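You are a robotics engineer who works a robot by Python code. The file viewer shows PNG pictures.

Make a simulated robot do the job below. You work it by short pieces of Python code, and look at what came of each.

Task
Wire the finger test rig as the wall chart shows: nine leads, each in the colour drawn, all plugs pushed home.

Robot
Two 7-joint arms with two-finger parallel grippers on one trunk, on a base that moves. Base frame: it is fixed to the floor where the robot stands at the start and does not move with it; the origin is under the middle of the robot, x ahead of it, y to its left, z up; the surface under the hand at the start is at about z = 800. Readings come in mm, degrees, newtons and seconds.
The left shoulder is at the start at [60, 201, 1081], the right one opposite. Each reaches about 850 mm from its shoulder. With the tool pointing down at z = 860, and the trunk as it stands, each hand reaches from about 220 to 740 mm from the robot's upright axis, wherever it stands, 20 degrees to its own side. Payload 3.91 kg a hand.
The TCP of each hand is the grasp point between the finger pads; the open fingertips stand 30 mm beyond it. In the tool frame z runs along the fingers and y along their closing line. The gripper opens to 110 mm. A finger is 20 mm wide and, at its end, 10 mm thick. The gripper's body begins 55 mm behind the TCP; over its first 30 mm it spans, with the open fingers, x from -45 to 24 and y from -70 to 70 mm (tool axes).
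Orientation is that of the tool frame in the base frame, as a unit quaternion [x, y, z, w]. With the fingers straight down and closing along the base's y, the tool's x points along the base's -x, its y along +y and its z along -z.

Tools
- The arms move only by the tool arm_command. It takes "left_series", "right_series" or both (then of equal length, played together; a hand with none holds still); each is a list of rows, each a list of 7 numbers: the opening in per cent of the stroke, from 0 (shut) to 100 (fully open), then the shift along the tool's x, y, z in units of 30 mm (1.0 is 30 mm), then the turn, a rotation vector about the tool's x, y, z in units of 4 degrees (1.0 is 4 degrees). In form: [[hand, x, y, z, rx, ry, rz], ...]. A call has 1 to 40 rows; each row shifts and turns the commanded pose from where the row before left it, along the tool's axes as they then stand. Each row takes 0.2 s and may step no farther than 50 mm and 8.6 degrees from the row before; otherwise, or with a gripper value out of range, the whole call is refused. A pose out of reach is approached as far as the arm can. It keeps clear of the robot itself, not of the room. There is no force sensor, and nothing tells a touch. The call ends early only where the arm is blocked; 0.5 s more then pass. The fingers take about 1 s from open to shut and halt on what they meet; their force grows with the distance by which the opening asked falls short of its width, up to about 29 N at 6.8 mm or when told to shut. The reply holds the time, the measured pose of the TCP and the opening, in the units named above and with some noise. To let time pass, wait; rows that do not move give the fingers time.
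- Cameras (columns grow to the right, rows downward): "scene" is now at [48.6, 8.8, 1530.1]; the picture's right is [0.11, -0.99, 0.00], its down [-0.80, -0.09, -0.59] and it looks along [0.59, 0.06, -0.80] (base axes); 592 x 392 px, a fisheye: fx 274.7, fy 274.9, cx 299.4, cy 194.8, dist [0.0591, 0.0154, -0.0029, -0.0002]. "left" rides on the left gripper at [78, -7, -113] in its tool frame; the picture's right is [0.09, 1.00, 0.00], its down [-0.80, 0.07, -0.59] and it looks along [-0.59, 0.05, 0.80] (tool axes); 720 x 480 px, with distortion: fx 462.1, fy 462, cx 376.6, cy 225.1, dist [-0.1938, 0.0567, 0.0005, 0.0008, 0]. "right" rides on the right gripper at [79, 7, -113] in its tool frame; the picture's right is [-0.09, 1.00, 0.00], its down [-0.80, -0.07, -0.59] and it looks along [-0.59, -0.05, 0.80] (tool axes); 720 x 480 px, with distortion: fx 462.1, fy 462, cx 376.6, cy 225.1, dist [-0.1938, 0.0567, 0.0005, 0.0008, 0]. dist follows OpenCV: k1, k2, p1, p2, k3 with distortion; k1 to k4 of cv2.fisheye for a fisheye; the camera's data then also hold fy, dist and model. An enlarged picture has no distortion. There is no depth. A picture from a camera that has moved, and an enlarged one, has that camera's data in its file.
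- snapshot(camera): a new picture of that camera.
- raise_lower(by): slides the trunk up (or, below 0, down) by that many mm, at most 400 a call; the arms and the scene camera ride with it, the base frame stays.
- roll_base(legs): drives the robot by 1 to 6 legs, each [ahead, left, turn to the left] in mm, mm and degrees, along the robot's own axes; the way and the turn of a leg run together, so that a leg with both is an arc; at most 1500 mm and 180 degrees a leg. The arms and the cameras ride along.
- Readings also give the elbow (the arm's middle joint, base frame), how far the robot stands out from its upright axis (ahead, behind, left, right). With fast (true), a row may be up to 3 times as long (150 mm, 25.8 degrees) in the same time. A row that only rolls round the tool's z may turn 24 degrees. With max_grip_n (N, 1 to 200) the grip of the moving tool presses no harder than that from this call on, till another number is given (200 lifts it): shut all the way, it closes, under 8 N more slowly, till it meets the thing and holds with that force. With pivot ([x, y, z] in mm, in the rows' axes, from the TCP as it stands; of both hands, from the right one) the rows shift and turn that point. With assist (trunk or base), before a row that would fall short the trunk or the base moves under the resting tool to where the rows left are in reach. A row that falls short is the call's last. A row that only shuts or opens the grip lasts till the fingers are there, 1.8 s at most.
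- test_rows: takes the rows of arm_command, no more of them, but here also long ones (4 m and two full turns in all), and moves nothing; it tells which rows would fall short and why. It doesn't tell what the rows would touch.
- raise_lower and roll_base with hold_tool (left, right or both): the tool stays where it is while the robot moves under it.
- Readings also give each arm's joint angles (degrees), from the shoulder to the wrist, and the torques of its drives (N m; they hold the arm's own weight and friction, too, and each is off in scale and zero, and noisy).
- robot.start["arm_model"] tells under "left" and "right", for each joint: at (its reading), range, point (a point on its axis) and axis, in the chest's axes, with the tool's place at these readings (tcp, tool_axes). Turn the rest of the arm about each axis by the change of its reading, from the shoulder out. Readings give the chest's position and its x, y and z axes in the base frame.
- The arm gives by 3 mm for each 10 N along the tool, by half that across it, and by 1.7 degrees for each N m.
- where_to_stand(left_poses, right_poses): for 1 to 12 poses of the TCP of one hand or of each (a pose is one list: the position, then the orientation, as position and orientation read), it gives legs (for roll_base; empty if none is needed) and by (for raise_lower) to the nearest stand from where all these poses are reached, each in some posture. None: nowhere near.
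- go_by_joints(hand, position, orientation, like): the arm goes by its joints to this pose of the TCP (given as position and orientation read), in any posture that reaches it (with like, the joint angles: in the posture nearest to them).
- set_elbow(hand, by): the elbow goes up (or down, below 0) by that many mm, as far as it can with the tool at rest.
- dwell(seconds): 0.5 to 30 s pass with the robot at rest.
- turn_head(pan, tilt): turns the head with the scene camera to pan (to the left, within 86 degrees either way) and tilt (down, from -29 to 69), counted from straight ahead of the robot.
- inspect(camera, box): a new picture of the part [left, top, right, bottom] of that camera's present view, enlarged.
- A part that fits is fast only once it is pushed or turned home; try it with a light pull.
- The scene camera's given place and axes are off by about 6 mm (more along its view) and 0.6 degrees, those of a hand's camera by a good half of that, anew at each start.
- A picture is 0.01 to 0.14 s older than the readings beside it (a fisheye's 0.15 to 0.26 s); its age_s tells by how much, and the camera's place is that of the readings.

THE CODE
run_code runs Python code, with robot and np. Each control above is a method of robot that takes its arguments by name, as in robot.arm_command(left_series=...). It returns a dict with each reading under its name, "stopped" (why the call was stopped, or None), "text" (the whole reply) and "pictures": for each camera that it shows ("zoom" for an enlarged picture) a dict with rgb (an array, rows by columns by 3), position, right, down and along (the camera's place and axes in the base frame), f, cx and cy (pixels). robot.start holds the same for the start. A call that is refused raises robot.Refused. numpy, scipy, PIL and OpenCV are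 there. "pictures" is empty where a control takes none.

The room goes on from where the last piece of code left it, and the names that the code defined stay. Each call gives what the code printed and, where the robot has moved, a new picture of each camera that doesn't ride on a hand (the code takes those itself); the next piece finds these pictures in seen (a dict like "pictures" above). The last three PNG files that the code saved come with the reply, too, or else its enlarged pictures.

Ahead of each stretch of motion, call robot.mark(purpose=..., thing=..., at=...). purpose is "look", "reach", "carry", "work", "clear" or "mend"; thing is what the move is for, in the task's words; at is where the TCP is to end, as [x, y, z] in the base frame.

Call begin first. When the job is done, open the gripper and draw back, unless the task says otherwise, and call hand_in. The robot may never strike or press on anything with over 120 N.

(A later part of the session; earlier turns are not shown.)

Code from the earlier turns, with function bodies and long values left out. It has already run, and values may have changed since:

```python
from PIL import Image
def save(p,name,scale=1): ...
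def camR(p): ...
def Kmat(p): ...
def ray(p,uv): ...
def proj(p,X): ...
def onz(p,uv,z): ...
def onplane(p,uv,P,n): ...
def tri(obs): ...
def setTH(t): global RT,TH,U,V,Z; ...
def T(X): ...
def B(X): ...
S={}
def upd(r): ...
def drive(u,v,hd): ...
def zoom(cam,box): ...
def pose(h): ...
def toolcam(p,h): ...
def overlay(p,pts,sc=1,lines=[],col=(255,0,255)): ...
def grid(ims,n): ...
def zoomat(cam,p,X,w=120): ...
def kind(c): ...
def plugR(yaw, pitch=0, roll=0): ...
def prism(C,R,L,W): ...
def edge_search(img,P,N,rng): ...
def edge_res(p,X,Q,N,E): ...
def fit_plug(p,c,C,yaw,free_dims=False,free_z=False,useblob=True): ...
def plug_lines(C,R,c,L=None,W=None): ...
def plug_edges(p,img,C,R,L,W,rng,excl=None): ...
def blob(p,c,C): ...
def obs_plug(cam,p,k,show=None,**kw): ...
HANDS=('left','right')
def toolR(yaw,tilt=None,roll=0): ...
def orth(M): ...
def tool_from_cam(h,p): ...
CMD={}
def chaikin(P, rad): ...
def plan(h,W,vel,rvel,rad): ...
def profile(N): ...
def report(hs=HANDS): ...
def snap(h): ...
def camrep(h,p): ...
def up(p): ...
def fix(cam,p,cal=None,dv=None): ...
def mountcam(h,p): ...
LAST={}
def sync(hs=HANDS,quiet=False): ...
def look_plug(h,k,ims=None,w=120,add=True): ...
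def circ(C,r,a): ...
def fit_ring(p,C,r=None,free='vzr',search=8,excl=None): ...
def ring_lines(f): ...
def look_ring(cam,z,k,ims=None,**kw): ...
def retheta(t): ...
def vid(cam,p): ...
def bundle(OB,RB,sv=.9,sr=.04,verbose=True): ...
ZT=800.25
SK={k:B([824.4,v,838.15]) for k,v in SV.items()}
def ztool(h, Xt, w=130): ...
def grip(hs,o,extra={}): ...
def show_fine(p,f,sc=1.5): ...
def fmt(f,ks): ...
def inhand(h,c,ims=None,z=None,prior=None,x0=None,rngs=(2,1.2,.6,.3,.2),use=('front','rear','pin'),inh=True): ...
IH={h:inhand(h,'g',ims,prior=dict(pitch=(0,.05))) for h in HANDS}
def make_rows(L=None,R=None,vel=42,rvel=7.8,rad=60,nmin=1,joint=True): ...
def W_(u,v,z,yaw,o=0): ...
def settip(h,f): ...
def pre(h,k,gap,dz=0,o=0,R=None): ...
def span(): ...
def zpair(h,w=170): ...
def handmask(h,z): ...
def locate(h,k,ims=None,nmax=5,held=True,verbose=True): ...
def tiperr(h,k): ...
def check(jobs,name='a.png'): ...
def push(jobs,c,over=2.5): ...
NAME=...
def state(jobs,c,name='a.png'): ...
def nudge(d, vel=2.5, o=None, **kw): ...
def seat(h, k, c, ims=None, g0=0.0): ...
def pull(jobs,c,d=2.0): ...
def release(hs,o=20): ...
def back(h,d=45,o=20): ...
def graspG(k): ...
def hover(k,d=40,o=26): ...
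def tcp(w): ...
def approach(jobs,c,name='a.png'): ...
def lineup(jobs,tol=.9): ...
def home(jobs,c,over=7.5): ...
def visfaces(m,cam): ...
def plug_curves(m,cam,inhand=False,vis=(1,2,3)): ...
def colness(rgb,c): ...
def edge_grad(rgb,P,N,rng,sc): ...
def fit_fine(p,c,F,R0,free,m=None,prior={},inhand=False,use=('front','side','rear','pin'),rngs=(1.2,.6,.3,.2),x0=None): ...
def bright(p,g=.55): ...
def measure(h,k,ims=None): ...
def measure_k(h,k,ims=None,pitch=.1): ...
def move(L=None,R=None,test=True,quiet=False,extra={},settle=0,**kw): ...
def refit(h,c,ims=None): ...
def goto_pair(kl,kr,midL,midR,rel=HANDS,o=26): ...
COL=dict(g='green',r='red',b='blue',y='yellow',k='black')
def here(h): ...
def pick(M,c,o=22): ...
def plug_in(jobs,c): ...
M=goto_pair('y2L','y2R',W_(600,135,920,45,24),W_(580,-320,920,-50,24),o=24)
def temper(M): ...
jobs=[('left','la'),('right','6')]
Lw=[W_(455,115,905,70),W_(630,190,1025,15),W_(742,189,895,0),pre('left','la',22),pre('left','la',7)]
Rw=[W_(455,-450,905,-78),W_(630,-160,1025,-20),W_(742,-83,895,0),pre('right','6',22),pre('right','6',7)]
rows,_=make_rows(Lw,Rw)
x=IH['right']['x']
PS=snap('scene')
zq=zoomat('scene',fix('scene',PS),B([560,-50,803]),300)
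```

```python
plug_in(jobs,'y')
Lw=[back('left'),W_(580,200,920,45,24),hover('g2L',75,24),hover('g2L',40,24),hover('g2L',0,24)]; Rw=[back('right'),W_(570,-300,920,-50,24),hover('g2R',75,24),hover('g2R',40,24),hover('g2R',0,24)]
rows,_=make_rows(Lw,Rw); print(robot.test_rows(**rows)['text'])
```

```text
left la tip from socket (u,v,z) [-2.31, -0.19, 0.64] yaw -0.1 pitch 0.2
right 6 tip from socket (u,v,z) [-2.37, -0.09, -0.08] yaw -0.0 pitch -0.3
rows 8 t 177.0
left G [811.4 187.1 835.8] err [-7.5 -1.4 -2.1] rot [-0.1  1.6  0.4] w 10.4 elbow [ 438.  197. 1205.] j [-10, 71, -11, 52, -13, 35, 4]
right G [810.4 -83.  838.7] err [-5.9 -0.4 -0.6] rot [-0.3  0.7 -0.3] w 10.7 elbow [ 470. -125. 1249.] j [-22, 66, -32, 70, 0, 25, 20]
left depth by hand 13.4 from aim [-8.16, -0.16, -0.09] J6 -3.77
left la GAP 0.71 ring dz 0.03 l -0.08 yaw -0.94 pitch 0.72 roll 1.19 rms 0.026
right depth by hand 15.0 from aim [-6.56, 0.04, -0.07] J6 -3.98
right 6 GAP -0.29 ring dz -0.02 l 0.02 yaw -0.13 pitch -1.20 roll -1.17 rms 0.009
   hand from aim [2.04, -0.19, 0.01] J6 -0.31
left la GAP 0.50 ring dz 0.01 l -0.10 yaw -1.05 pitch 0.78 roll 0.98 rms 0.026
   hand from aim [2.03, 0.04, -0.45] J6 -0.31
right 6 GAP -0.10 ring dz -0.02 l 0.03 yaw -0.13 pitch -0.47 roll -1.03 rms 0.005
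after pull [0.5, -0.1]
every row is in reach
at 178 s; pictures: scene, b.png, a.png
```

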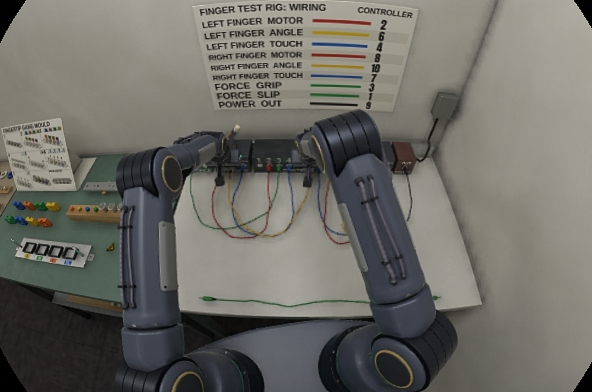

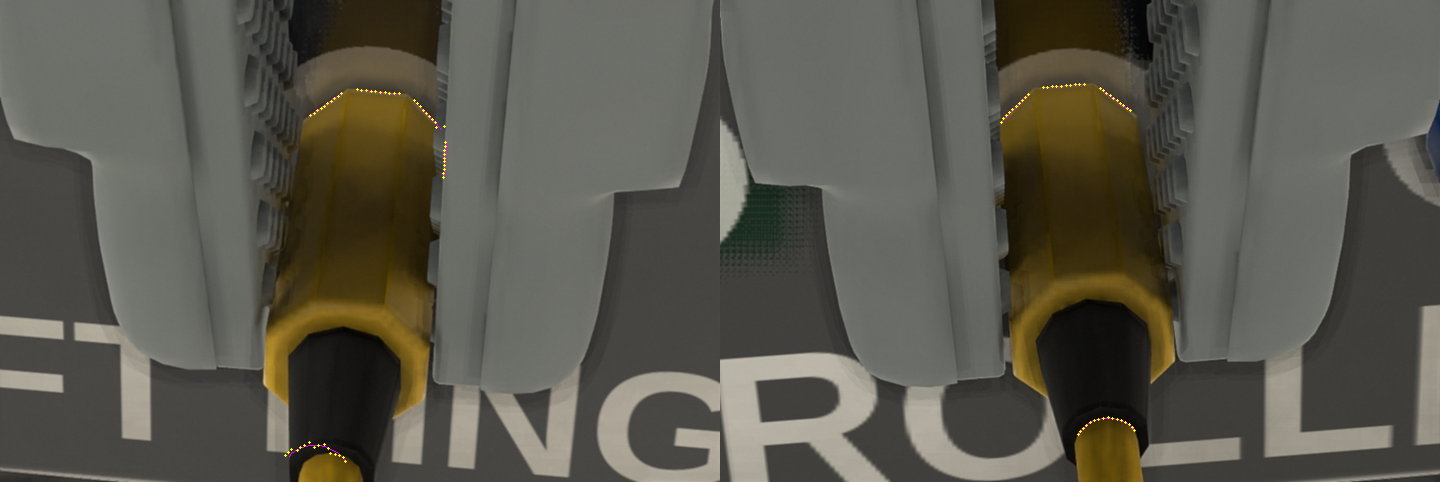

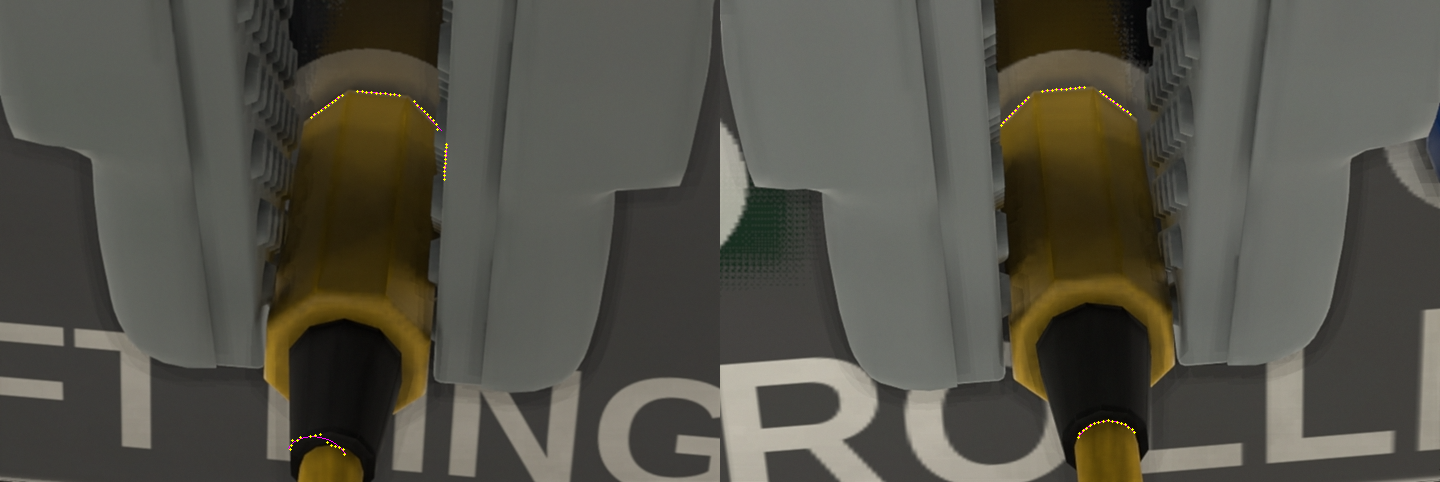

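```python
M=goto_pair('g2L','g2R',W_(580,200,920,45,24),W_(570,-300,920,-50,24),o=24)
print(np.linalg.norm(np.array(S['left_elbow'])-S['right_elbow']),S['left_joint torques'],S['right_joint torques'])
```

```text
t 179.1 None {'left': 20.5, 'right': 20.0}
rows 18 t 183.5
left G [361.6 175.5 841.6] err [ 0.1 -1.2  0.3] rot [ 0.1  0.4 -0.1] w 23.3 elbow [ 255.  -31. 1327.] j [-72, 62, -49, 135, 3, 21, 108]
right G [ 363.4 -411.6  839.5] err [ 2.3 -2.2 -1.8] rot [ 0.3 -0.1  0.3] w 23.8 elbow [ 415. -197. 1338.] j [-22, 45, -65, 148, 16, -11, 58]
left cam-derived err [ 0.3 -0.7  2.6] [0.04, 0.22, 0.05]
right cam-derived err [ 2.  -1.6 -2.5] [0.25, -0.06, 0.47]
left g2L [361.2 195.8 806.5] moved [-0.5  1.2  0.7] yaw 89.8 f -0.59 l -0.11 u 0.68 roll -3.82 rms 0.018 cost 0.41 table 800.8
right g2R [ 358.3 -428.7  803.7] moved [-2.3 -1.4 -2.1] yaw -90.4 f 3.14 l -0.08 u -2.11 roll -5.48 rms 0.015 cost 0.32 table 798.0
230.4568723210484 [-2.31, -9.31, -2.7, -0.82, -0.22, 0.07, -0.01] [-3.7, -8.28, -1.97, 0.23, 0.06, -0.23, -0.05]
at 183 s; pictures: scene, b.png
```

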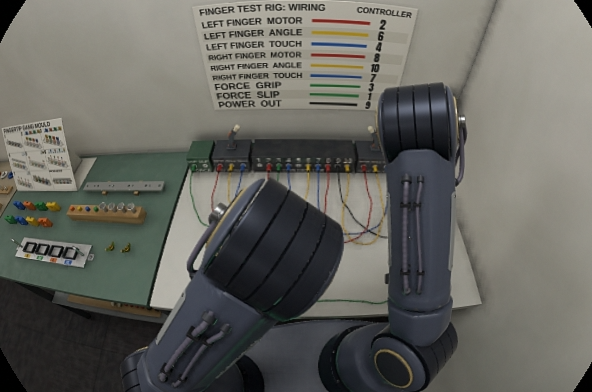

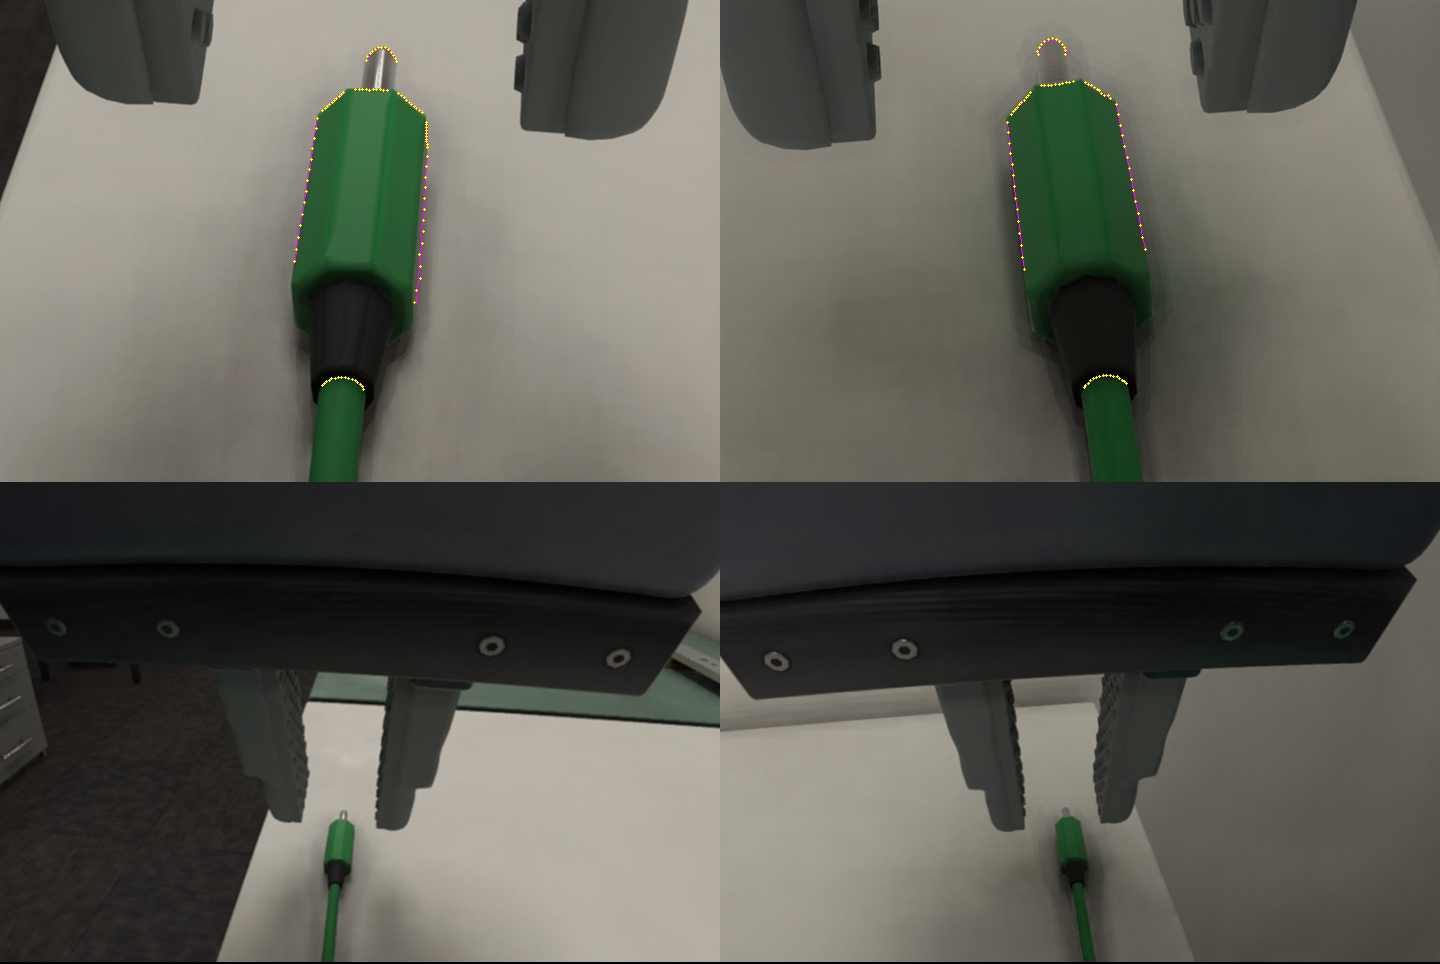

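```python
pick(M,'g',o=22)
assert all(10<S[h+'_gripper_width']<12 for h in HANDS)
jobs=[('left','slip'),('right','1')]
Lw=[W_(440,200,895,72),W_(630,275,1040,15),W_(742,288,895,0),pre('left','slip',22),pre('left','slip',7)]
Rw=[W_(440,-375,895,-80),W_(630,-10,1040,-20),W_(742,87,895,0),pre('right','1',22),pre('right','1',7)]
rows,_=make_rows(Lw,Rw); print(len(rows['left_series']),span()); print(robot.test_rows(**rows)['text'])
```

```text
None 185.6
left G [362.3 195.1 806.1] err [ 1.1  0.9 -0.5] rot [-0.1  0.2 -0.5] w 10.8 elbow [ 299.  -34. 1299.] j [-64, 68, -46, 135, 4, 11, 107]
right G [ 357.1 -427.6  804.5] err [-1.3 -0.5  0.7] rot [-0.2  0.3 -0.2] w 10.7 elbow [ 457. -239. 1298.] j [-7, 49, -54, 146, 14, -21, 60]
left cam-derived err [ 1.7 -0.2 -0.2] [-0.06, 0.11, -0.38]
right cam-derived err [-1.3 -0.2  1.2] [-0.32, 0.15, -0.16]
expected u -0.11
left f -0.58 l -0.05 u -0.67 yaw 0.20 pitch -0.32 roll -3.58 rms 0.010 sd u 0.25 tip [26.17, -0.0, -0.75]
expected u 0.71
right f 1.13 l -0.23 u 0.28 yaw -0.40 pitch -0.19 roll -5.37 rms 0.018 sd u 0.27 tip [27.88, -0.32, 0.23]
22 [616, 605, 591, 573, 552, 524, 495, 467, 439, 411, 383, 355, 326, 298, 274, 255, 239, 222, 207, 200, 200, 200]
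every row is in reach
at 186 s; pictures: scene, c.png
```

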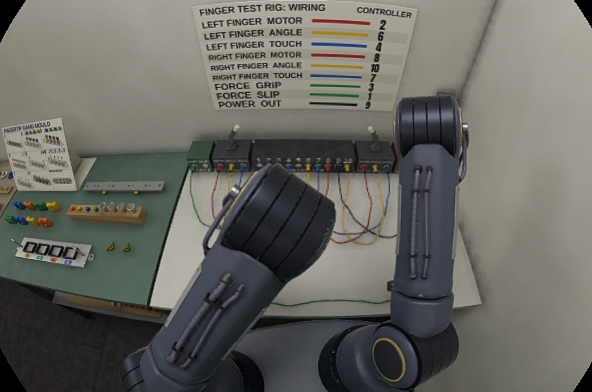

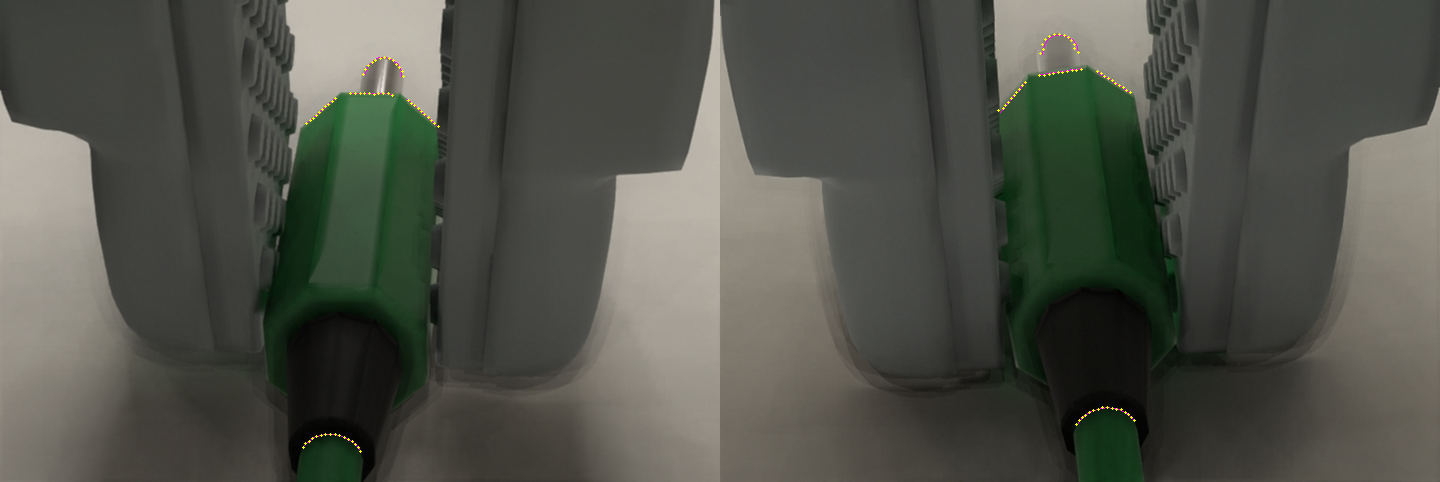

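```python
robot.mark(purpose='carry',thing='green lead to FORCE SLIP and controller 1',at=tcp(Lw[-1]))
move(Lw,Rw,settle=1); approach(jobs,'g')
PS=snap('scene'); zq=zoomat('scene',fix('scene',PS),B([620,0,803]),280); save(zq,'b.png',1.5)
```

```text
rows 23 t 191.5
left G [790.2 289.5 838.5] err [-1.   1.9 -0.4] rot [ 0.1 -0.1  0.1] w 10.8 elbow [ 419.  263. 1216.] j [0, 65, -8, 58, -11, 30, -8]
right G [791.1  85.6 840.2] err [ 1.6 -2.1  2.3] rot [-0.1 -0.2 -0.2] w 10.7 elbow [ 430.  -18. 1198.] j [-38, 81, -40, 54, 7, 37, 34]
left f -0.99 l 0.09 u -0.67 yaw 0.64 pitch -0.64 roll 1.83 rms 0.021 sd u 0.05 tip [25.76, 0.25, -0.83]
left slip rings [('lm', 46), ('la', 45), ('lt', 52)] dv [-2.12, 0.45, -0.25] [0.12, 0.01, -0.01] rms 0.19 sd 0.74
left slip tip from socket (u,v,z) [-8.32, 3.6, 0.4] yaw 0.8 pitch -0.4
right f 1.47 l -0.15 u 0.28 yaw -0.44 pitch 0.18 roll -5.31 rms 0.010 sd u 0.05 tip [28.22, -0.26, 0.32]
right 1 rings [('lt', 50), ('3', 51), ('la', 47), ('4', 52), ('5', 72)] dv [-1.31, -0.46, 0.47] [-0.1, -0.03, 0.05] rms 0.16 sd 0.50
right 1 tip from socket (u,v,z) [-5.32, -1.18, 3.75] yaw -0.5 pitch 0.4
at 192 s; pictures: scene, a.png, b.png
```

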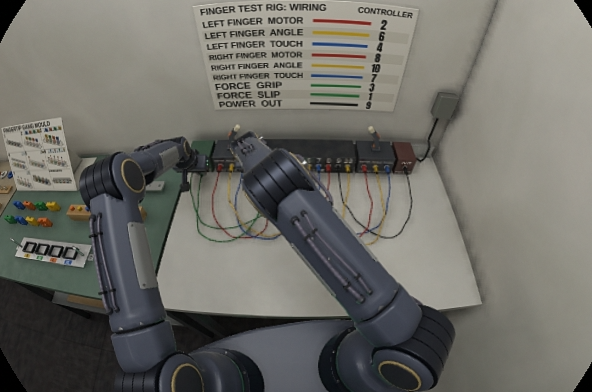

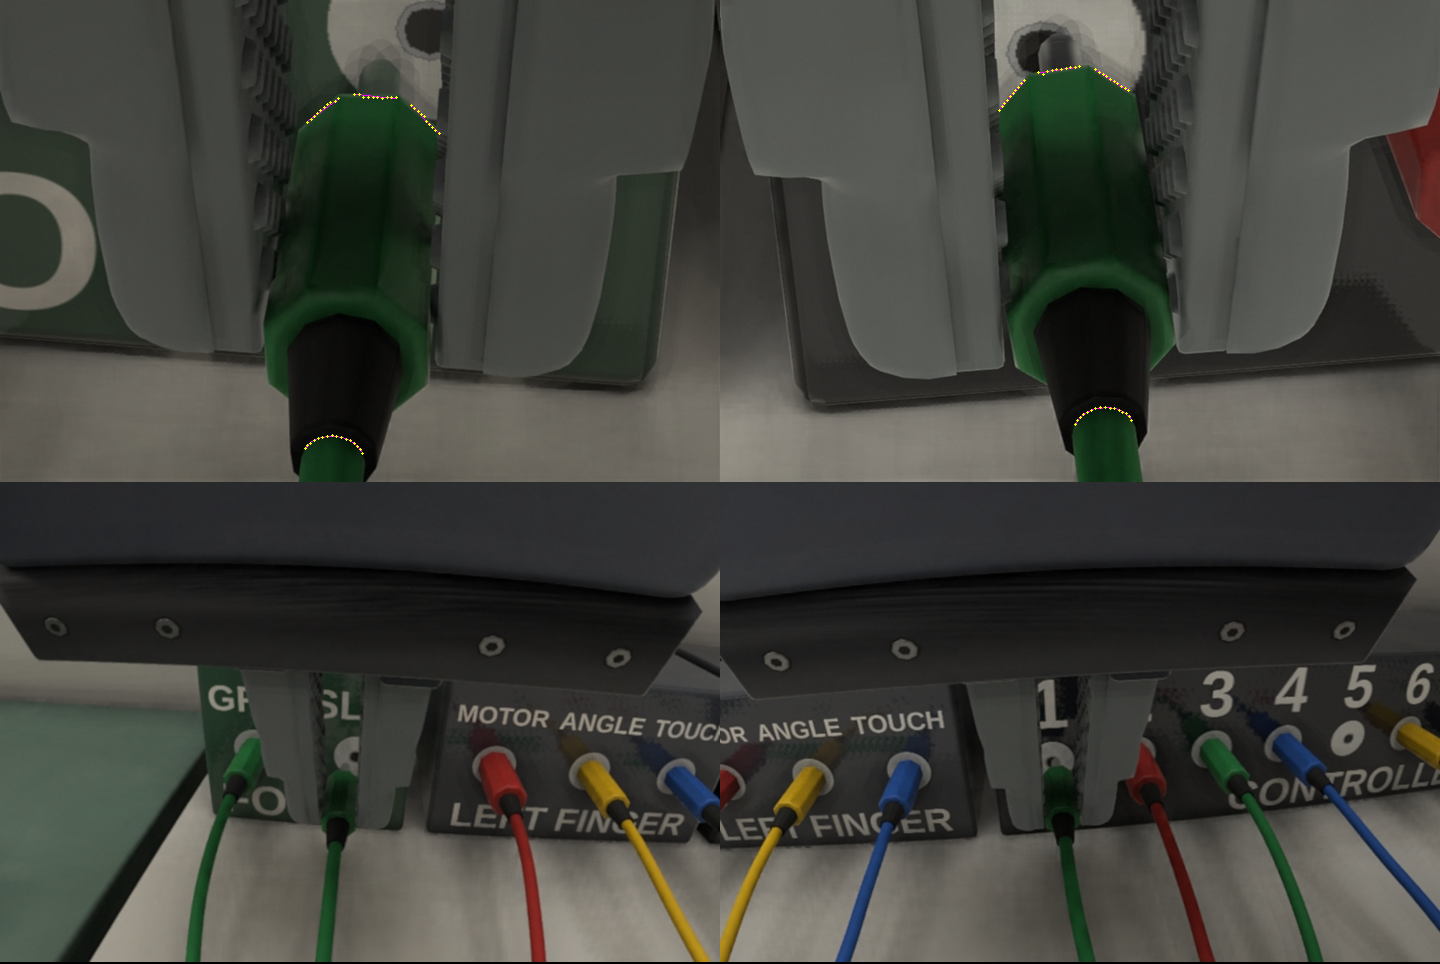

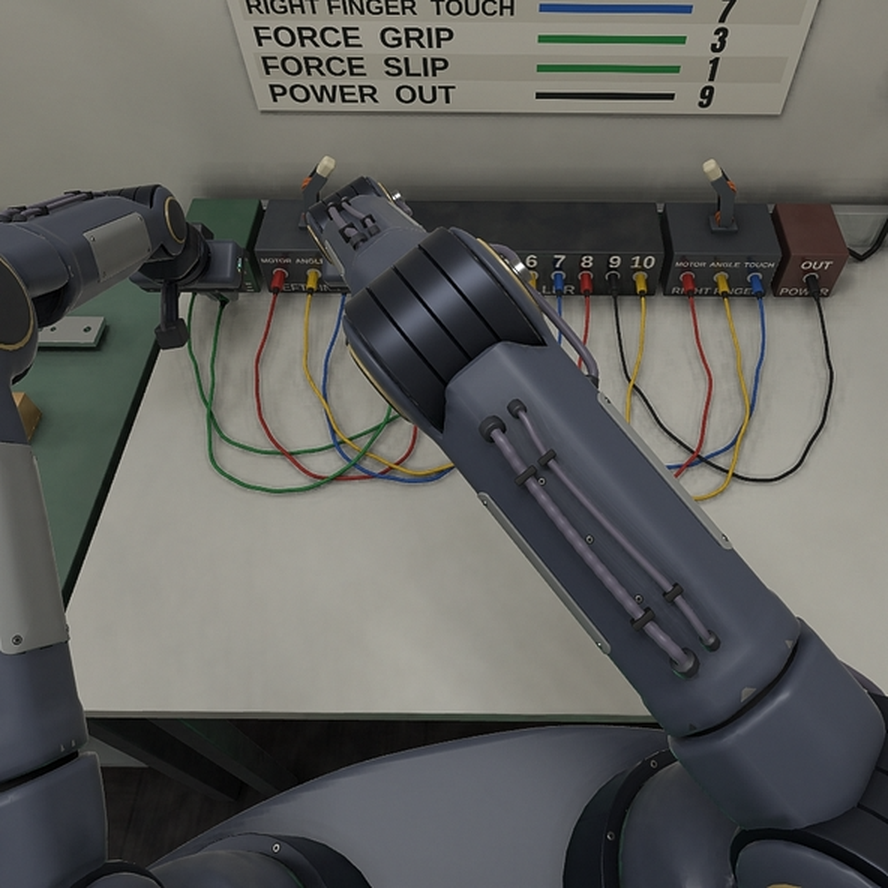

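```python
settip('left',IH['left'])
plug_in(jobs,'g')
```

```text
left slip tip from socket (u,v,z) [-3.04, -0.68, -0.31] yaw 0.4 pitch -0.1
right 1 tip from socket (u,v,z) [-2.32, 0.96, -1.17] yaw -0.5 pitch -0.2
left slip tip from socket (u,v,z) [-2.34, 0.48, 0.19] yaw 0.4 pitch -0.6
right 1 tip from socket (u,v,z) [-2.62, -0.96, -0.77] yaw -0.5 pitch 0.3
rows 8 t 195.4
left G [811.5 287.7 836.5] err [-8.3  0.1 -2.4] rot [-0.1  1.2 -0.4] w 10.8 elbow [ 431.  260. 1189.] j [0, 70, -6, 46, -11, 38, -10]
right G [810.9  86.4 837.1] err [-6.9 -1.3 -0.8] rot [-0.   0.9  0.3] w 10.7 elbow [ 447.  -29. 1178.] j [-33, 84, -39, 44, 7, 43, 33]
left depth by hand 13.3 from aim [-8.23, 0.08, 0.24] J6 -3.56
left slip GAP 0.62 ring dz 0.01 l -0.10 yaw -0.29 pitch -0.49 roll -3.98 rms 0.015
right depth by hand 14.1 from aim [-7.4, -0.04, 0.31] J6 -4.56
right 1 GAP 0.40 ring dz -0.01 l 0.13 yaw -0.18 pitch -1.26 roll -4.76 rms 0.022
   hand from aim [1.88, 0.06, -0.25] J6 -0.21
left slip GAP 1.04 ring dz -0.01 l -0.11 yaw -0.22 pitch 0.89 roll -3.56 rms 0.014
   hand from aim [2.01, -0.08, -0.03] J6 -0.3
right 1 GAP 0.64 ring dz -0.01 l 0.12 yaw -0.17 pitch -0.53 roll -4.63 rms 0.019
after pull [1.04, 0.64]
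at 196 s; pictures: scene, b.png, a.png
```

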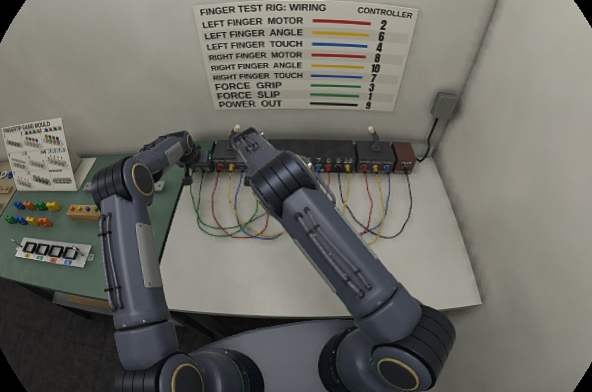

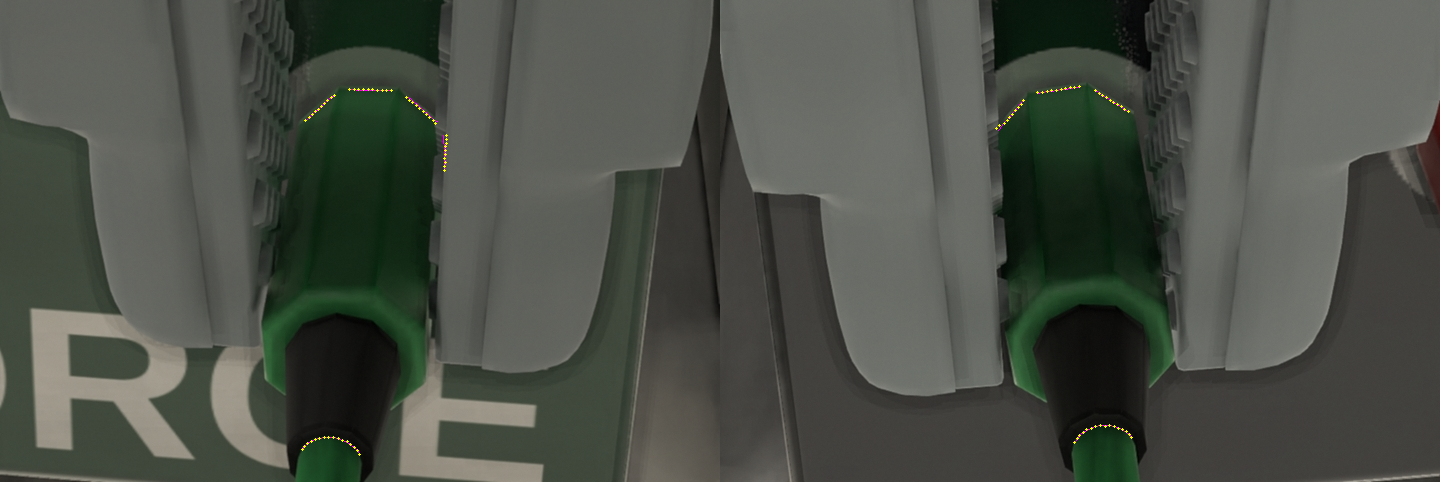

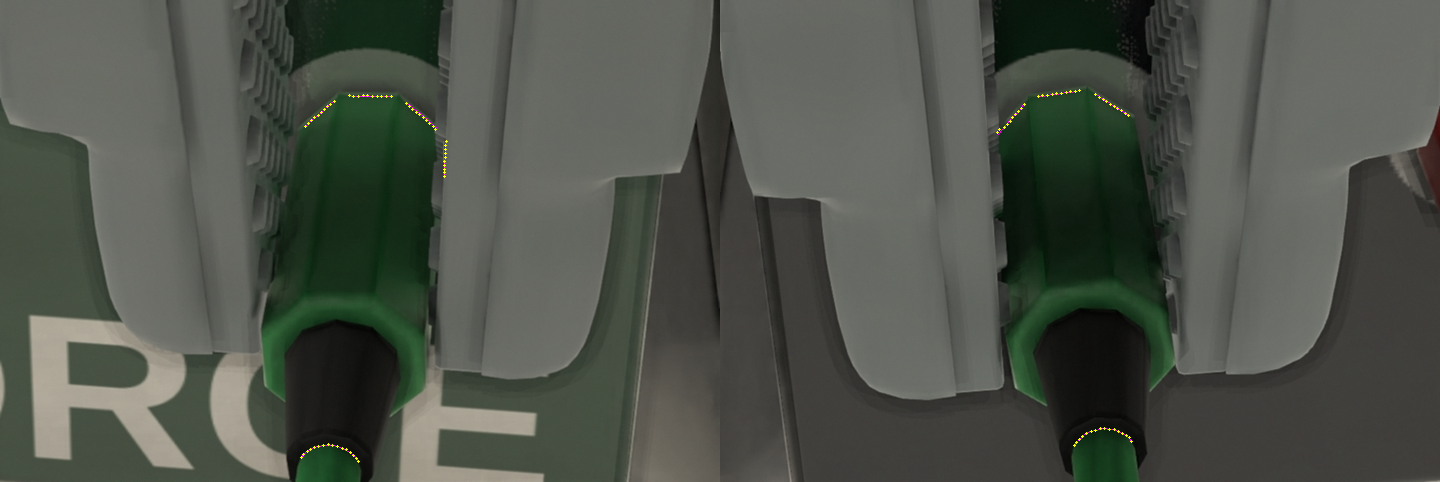

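```python
release(HANDS)
Lw=[back('left',60),W_(680,320,960,0,70),W_(540,390,1000,0,110)]; Rw=[back('right',60),W_(680,-20,960,0,70),W_(520,-420,1000,0,110)]
robot.mark(purpose='clear',thing='hands away from the rig',at=tcp(Rw[-1]))
move(Lw,Rw,settle=1); sync(quiet=True)
PS=snap('scene'); q0=fix('scene',PS)
zq=zoomat('scene',q0,B([720,-50,820]),250); save(zq,'a.png',2)
ZF=[zoomat('scene',q0,B([815,v,838]),75) for v in(240,20,-160,-355)]
grid([Image.fromarray(z['rgb']).crop((0,150,592,470)).resize((888,480),Image.LANCZOS) for z in ZF],2).save('b.png')
```

```text
t 197.0 None {'left': 19.6, 'right': 19.7}
rows 19 t 202.0
left G [ 540.6  389.2 1000. ] err [ 0.6 -0.8 -0. ] rot [-0.   0.1 -0.2] w 109.9 elbow [ 185.  306. 1378.] j [16, 15, -3, 103, -6, 32, -30]
right G [ 520.9 -421.   998.6] err [ 0.9 -1.  -1.4] rot [ 0.1 -0.2  0.2] w 108.6 elbow [ 126. -461. 1324.] j [-45, -28, -67, 123, -54, 42, 11]
at 202 s; pictures: scene, a.png, b.png
```

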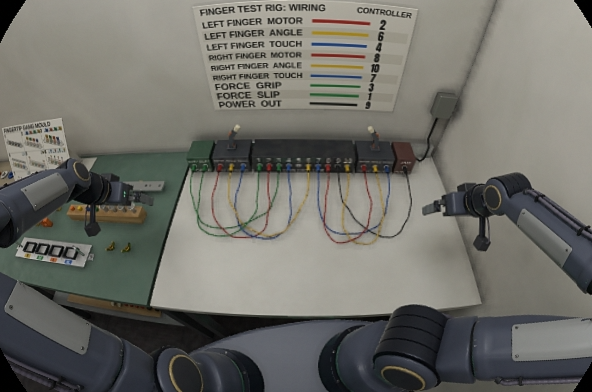

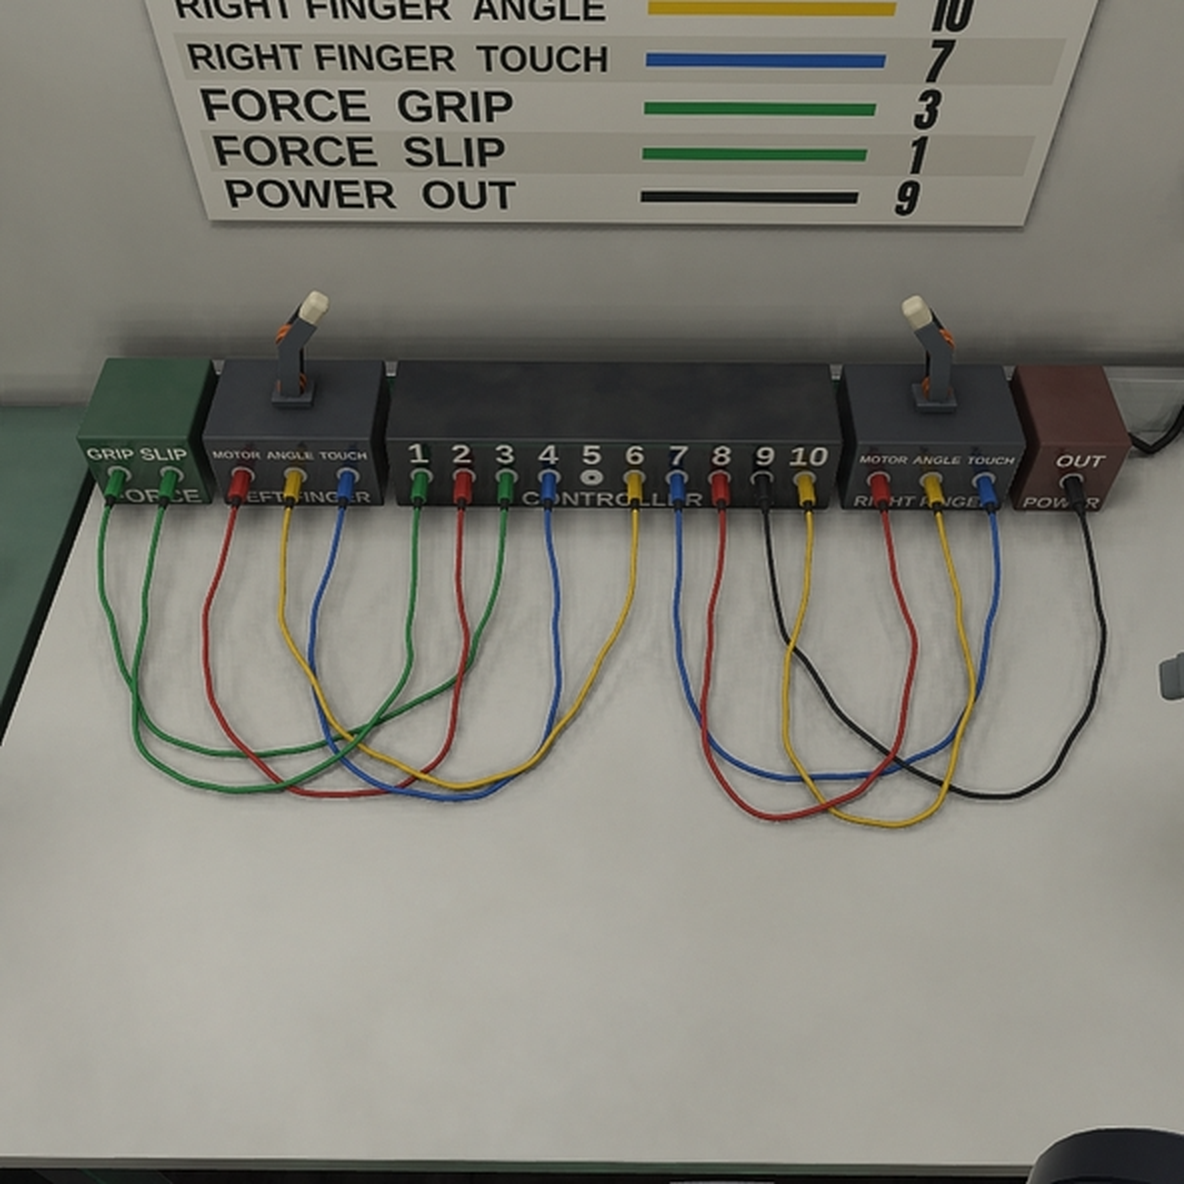

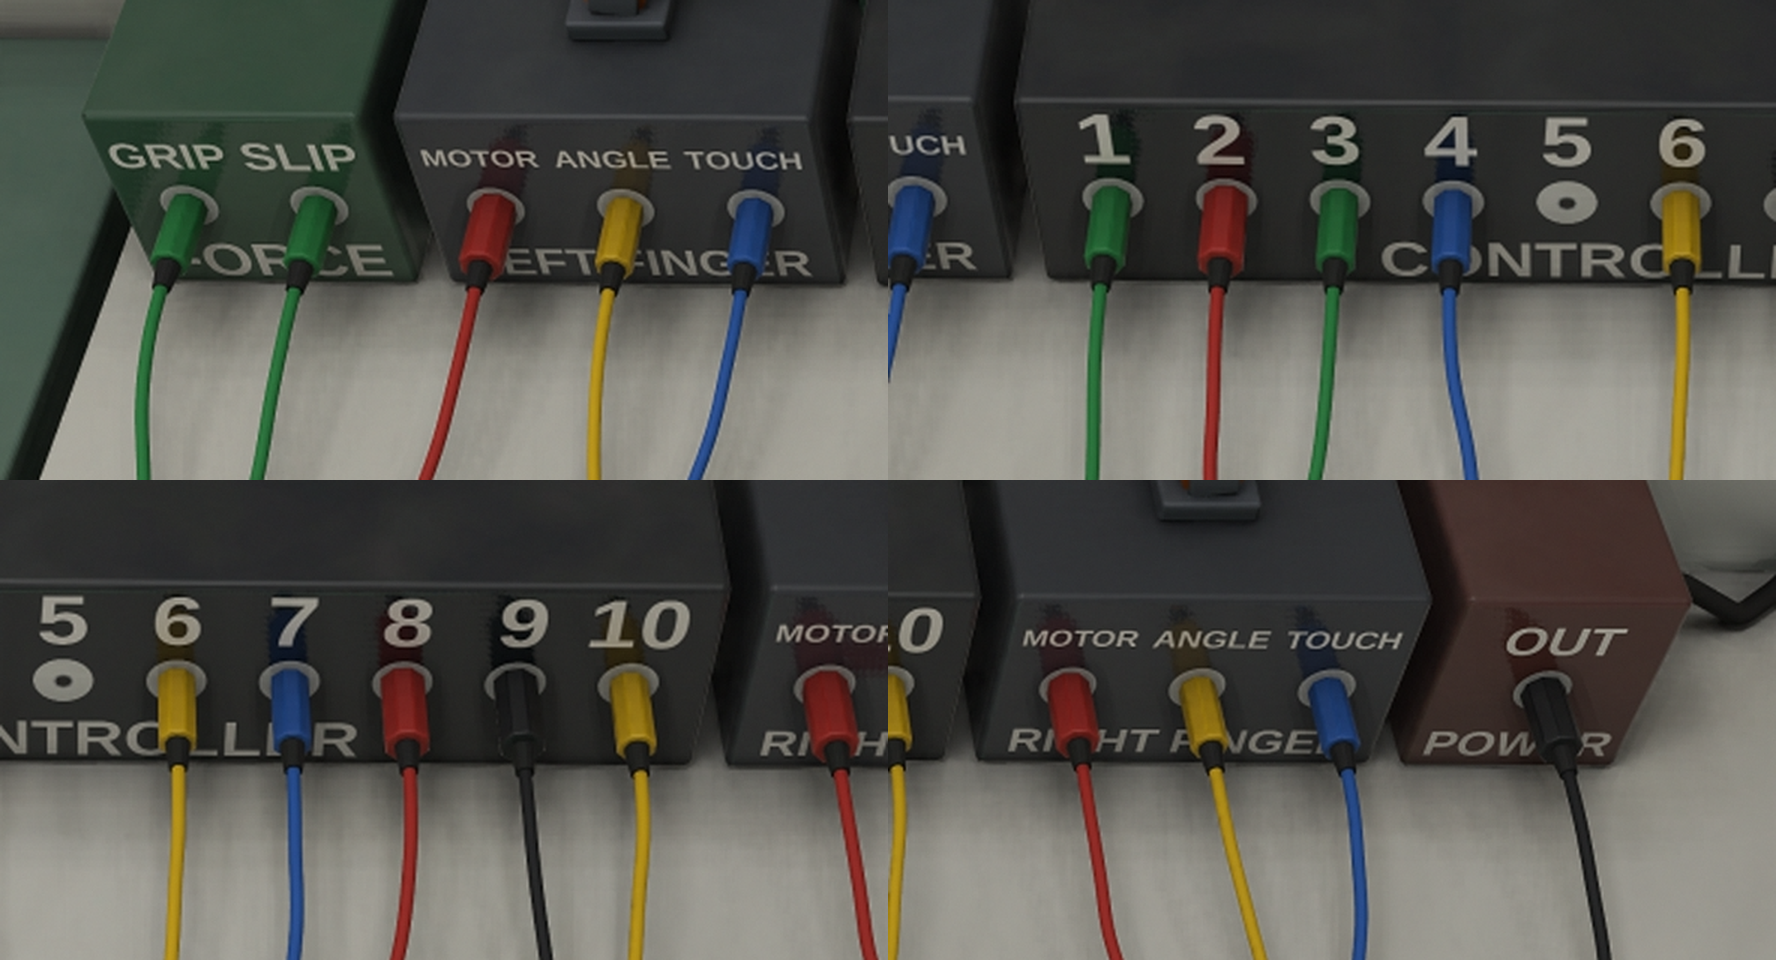

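```python
WIRE=dict(grip='g',slip='g',lm='r',la='y',lt='b',rm='r',ra='y',rt='b',out='k'); WIRE.update({'1':'g','2':'r','3':'g','4':'b','6':'y','7':'b','8':'r','9':'k','10':'y'})
for k,c in WIRE.items():
    z=zoomat('scene',q0,SK[k]-U*15,55); q=fix('scene',z); g=fit_ring(q,SK[k],free='vz',search=4.5)
    if g is None: print(k,'ring not fitted'); continue
    f=fit_fine(q,c,g['C'],plugR(0),['f','l','roll','yaw'],prior=dict(l=(0,.4),yaw=(0,1.5),roll=(0,6)),use=('front','rear') if c!='k' else('front',),rngs=(2,1.2,.8,.6))
    print(NAME[k],COL[c],'gap %.1f'%-f['x']['f'],'ring pts',g['n'])
print(S['right_joint torques'],S['left_gripper_width'],S['right_gripper_width'])
```

```text
FORCE GRIP green gap 0.3 ring pts 50
FORCE SLIP green gap 0.5 ring pts 52
LEFT FINGER MOTOR red gap 0.2 ring pts 47
LEFT FINGER ANGLE yellow gap 0.7 ring pts 50
LEFT FINGER TOUCH blue gap 0.3 ring pts 52
RIGHT FINGER MOTOR red gap 0.0 ring pts 51
RIGHT FINGER ANGLE yellow gap 0.5 ring pts 55
RIGHT FINGER TOUCH blue gap 0.5 ring pts 53
POWER OUT black gap 0.4 ring pts 40
CONTROLLER 1 green gap 0.1 ring pts 53
CONTROLLER 2 red gap 0.3 ring pts 50
CONTROLLER 3 green gap 0.2 ring pts 53
CONTROLLER 4 blue gap 0.4 ring pts 53
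CONTROLLER 6 yellow gap 0.1 ring pts 57
CONTROLLER 7 blue gap 0.1 ring pts 54
CONTROLLER 8 red gap 0.2 ring pts 53
CONTROLLER 9 black gap 0.3 ring pts 51
CONTROLLER 10 yellow gap 0.3 ring pts 56
[-0.56, 7.08, 2.87, -3.46, -0.04, -0.63, 0.01] 109.9 108.6
at 202 s; pictures: 1120_zoom.png, 1121_zoom.png, 1122_zoom.png
```

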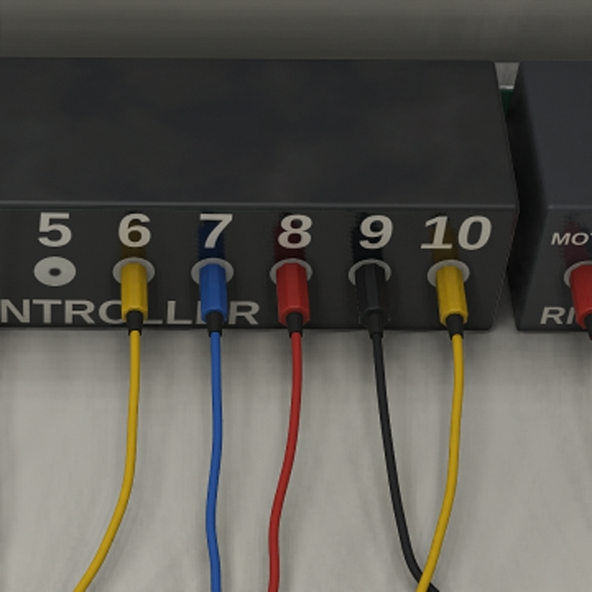

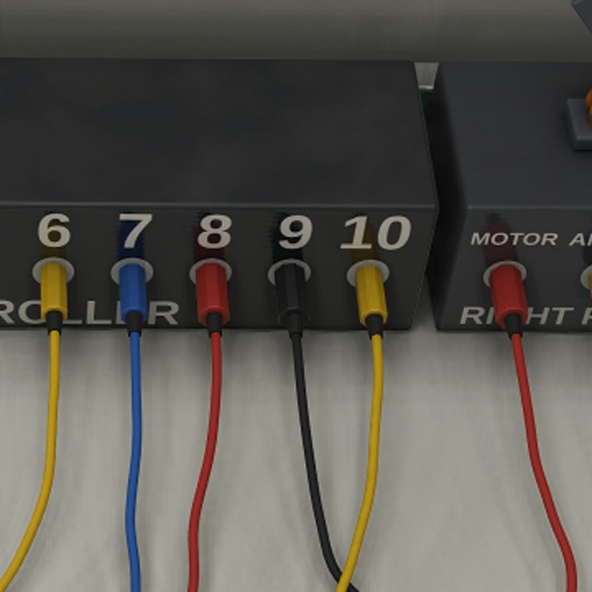

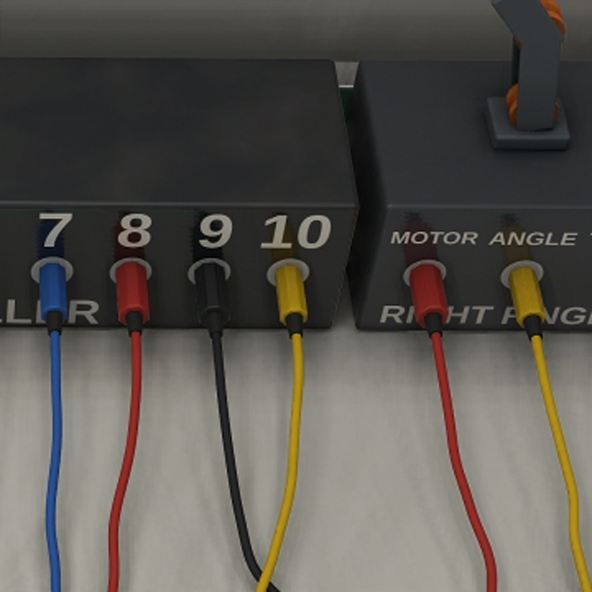

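Request:
hand_in()

```text
Handed in.
```

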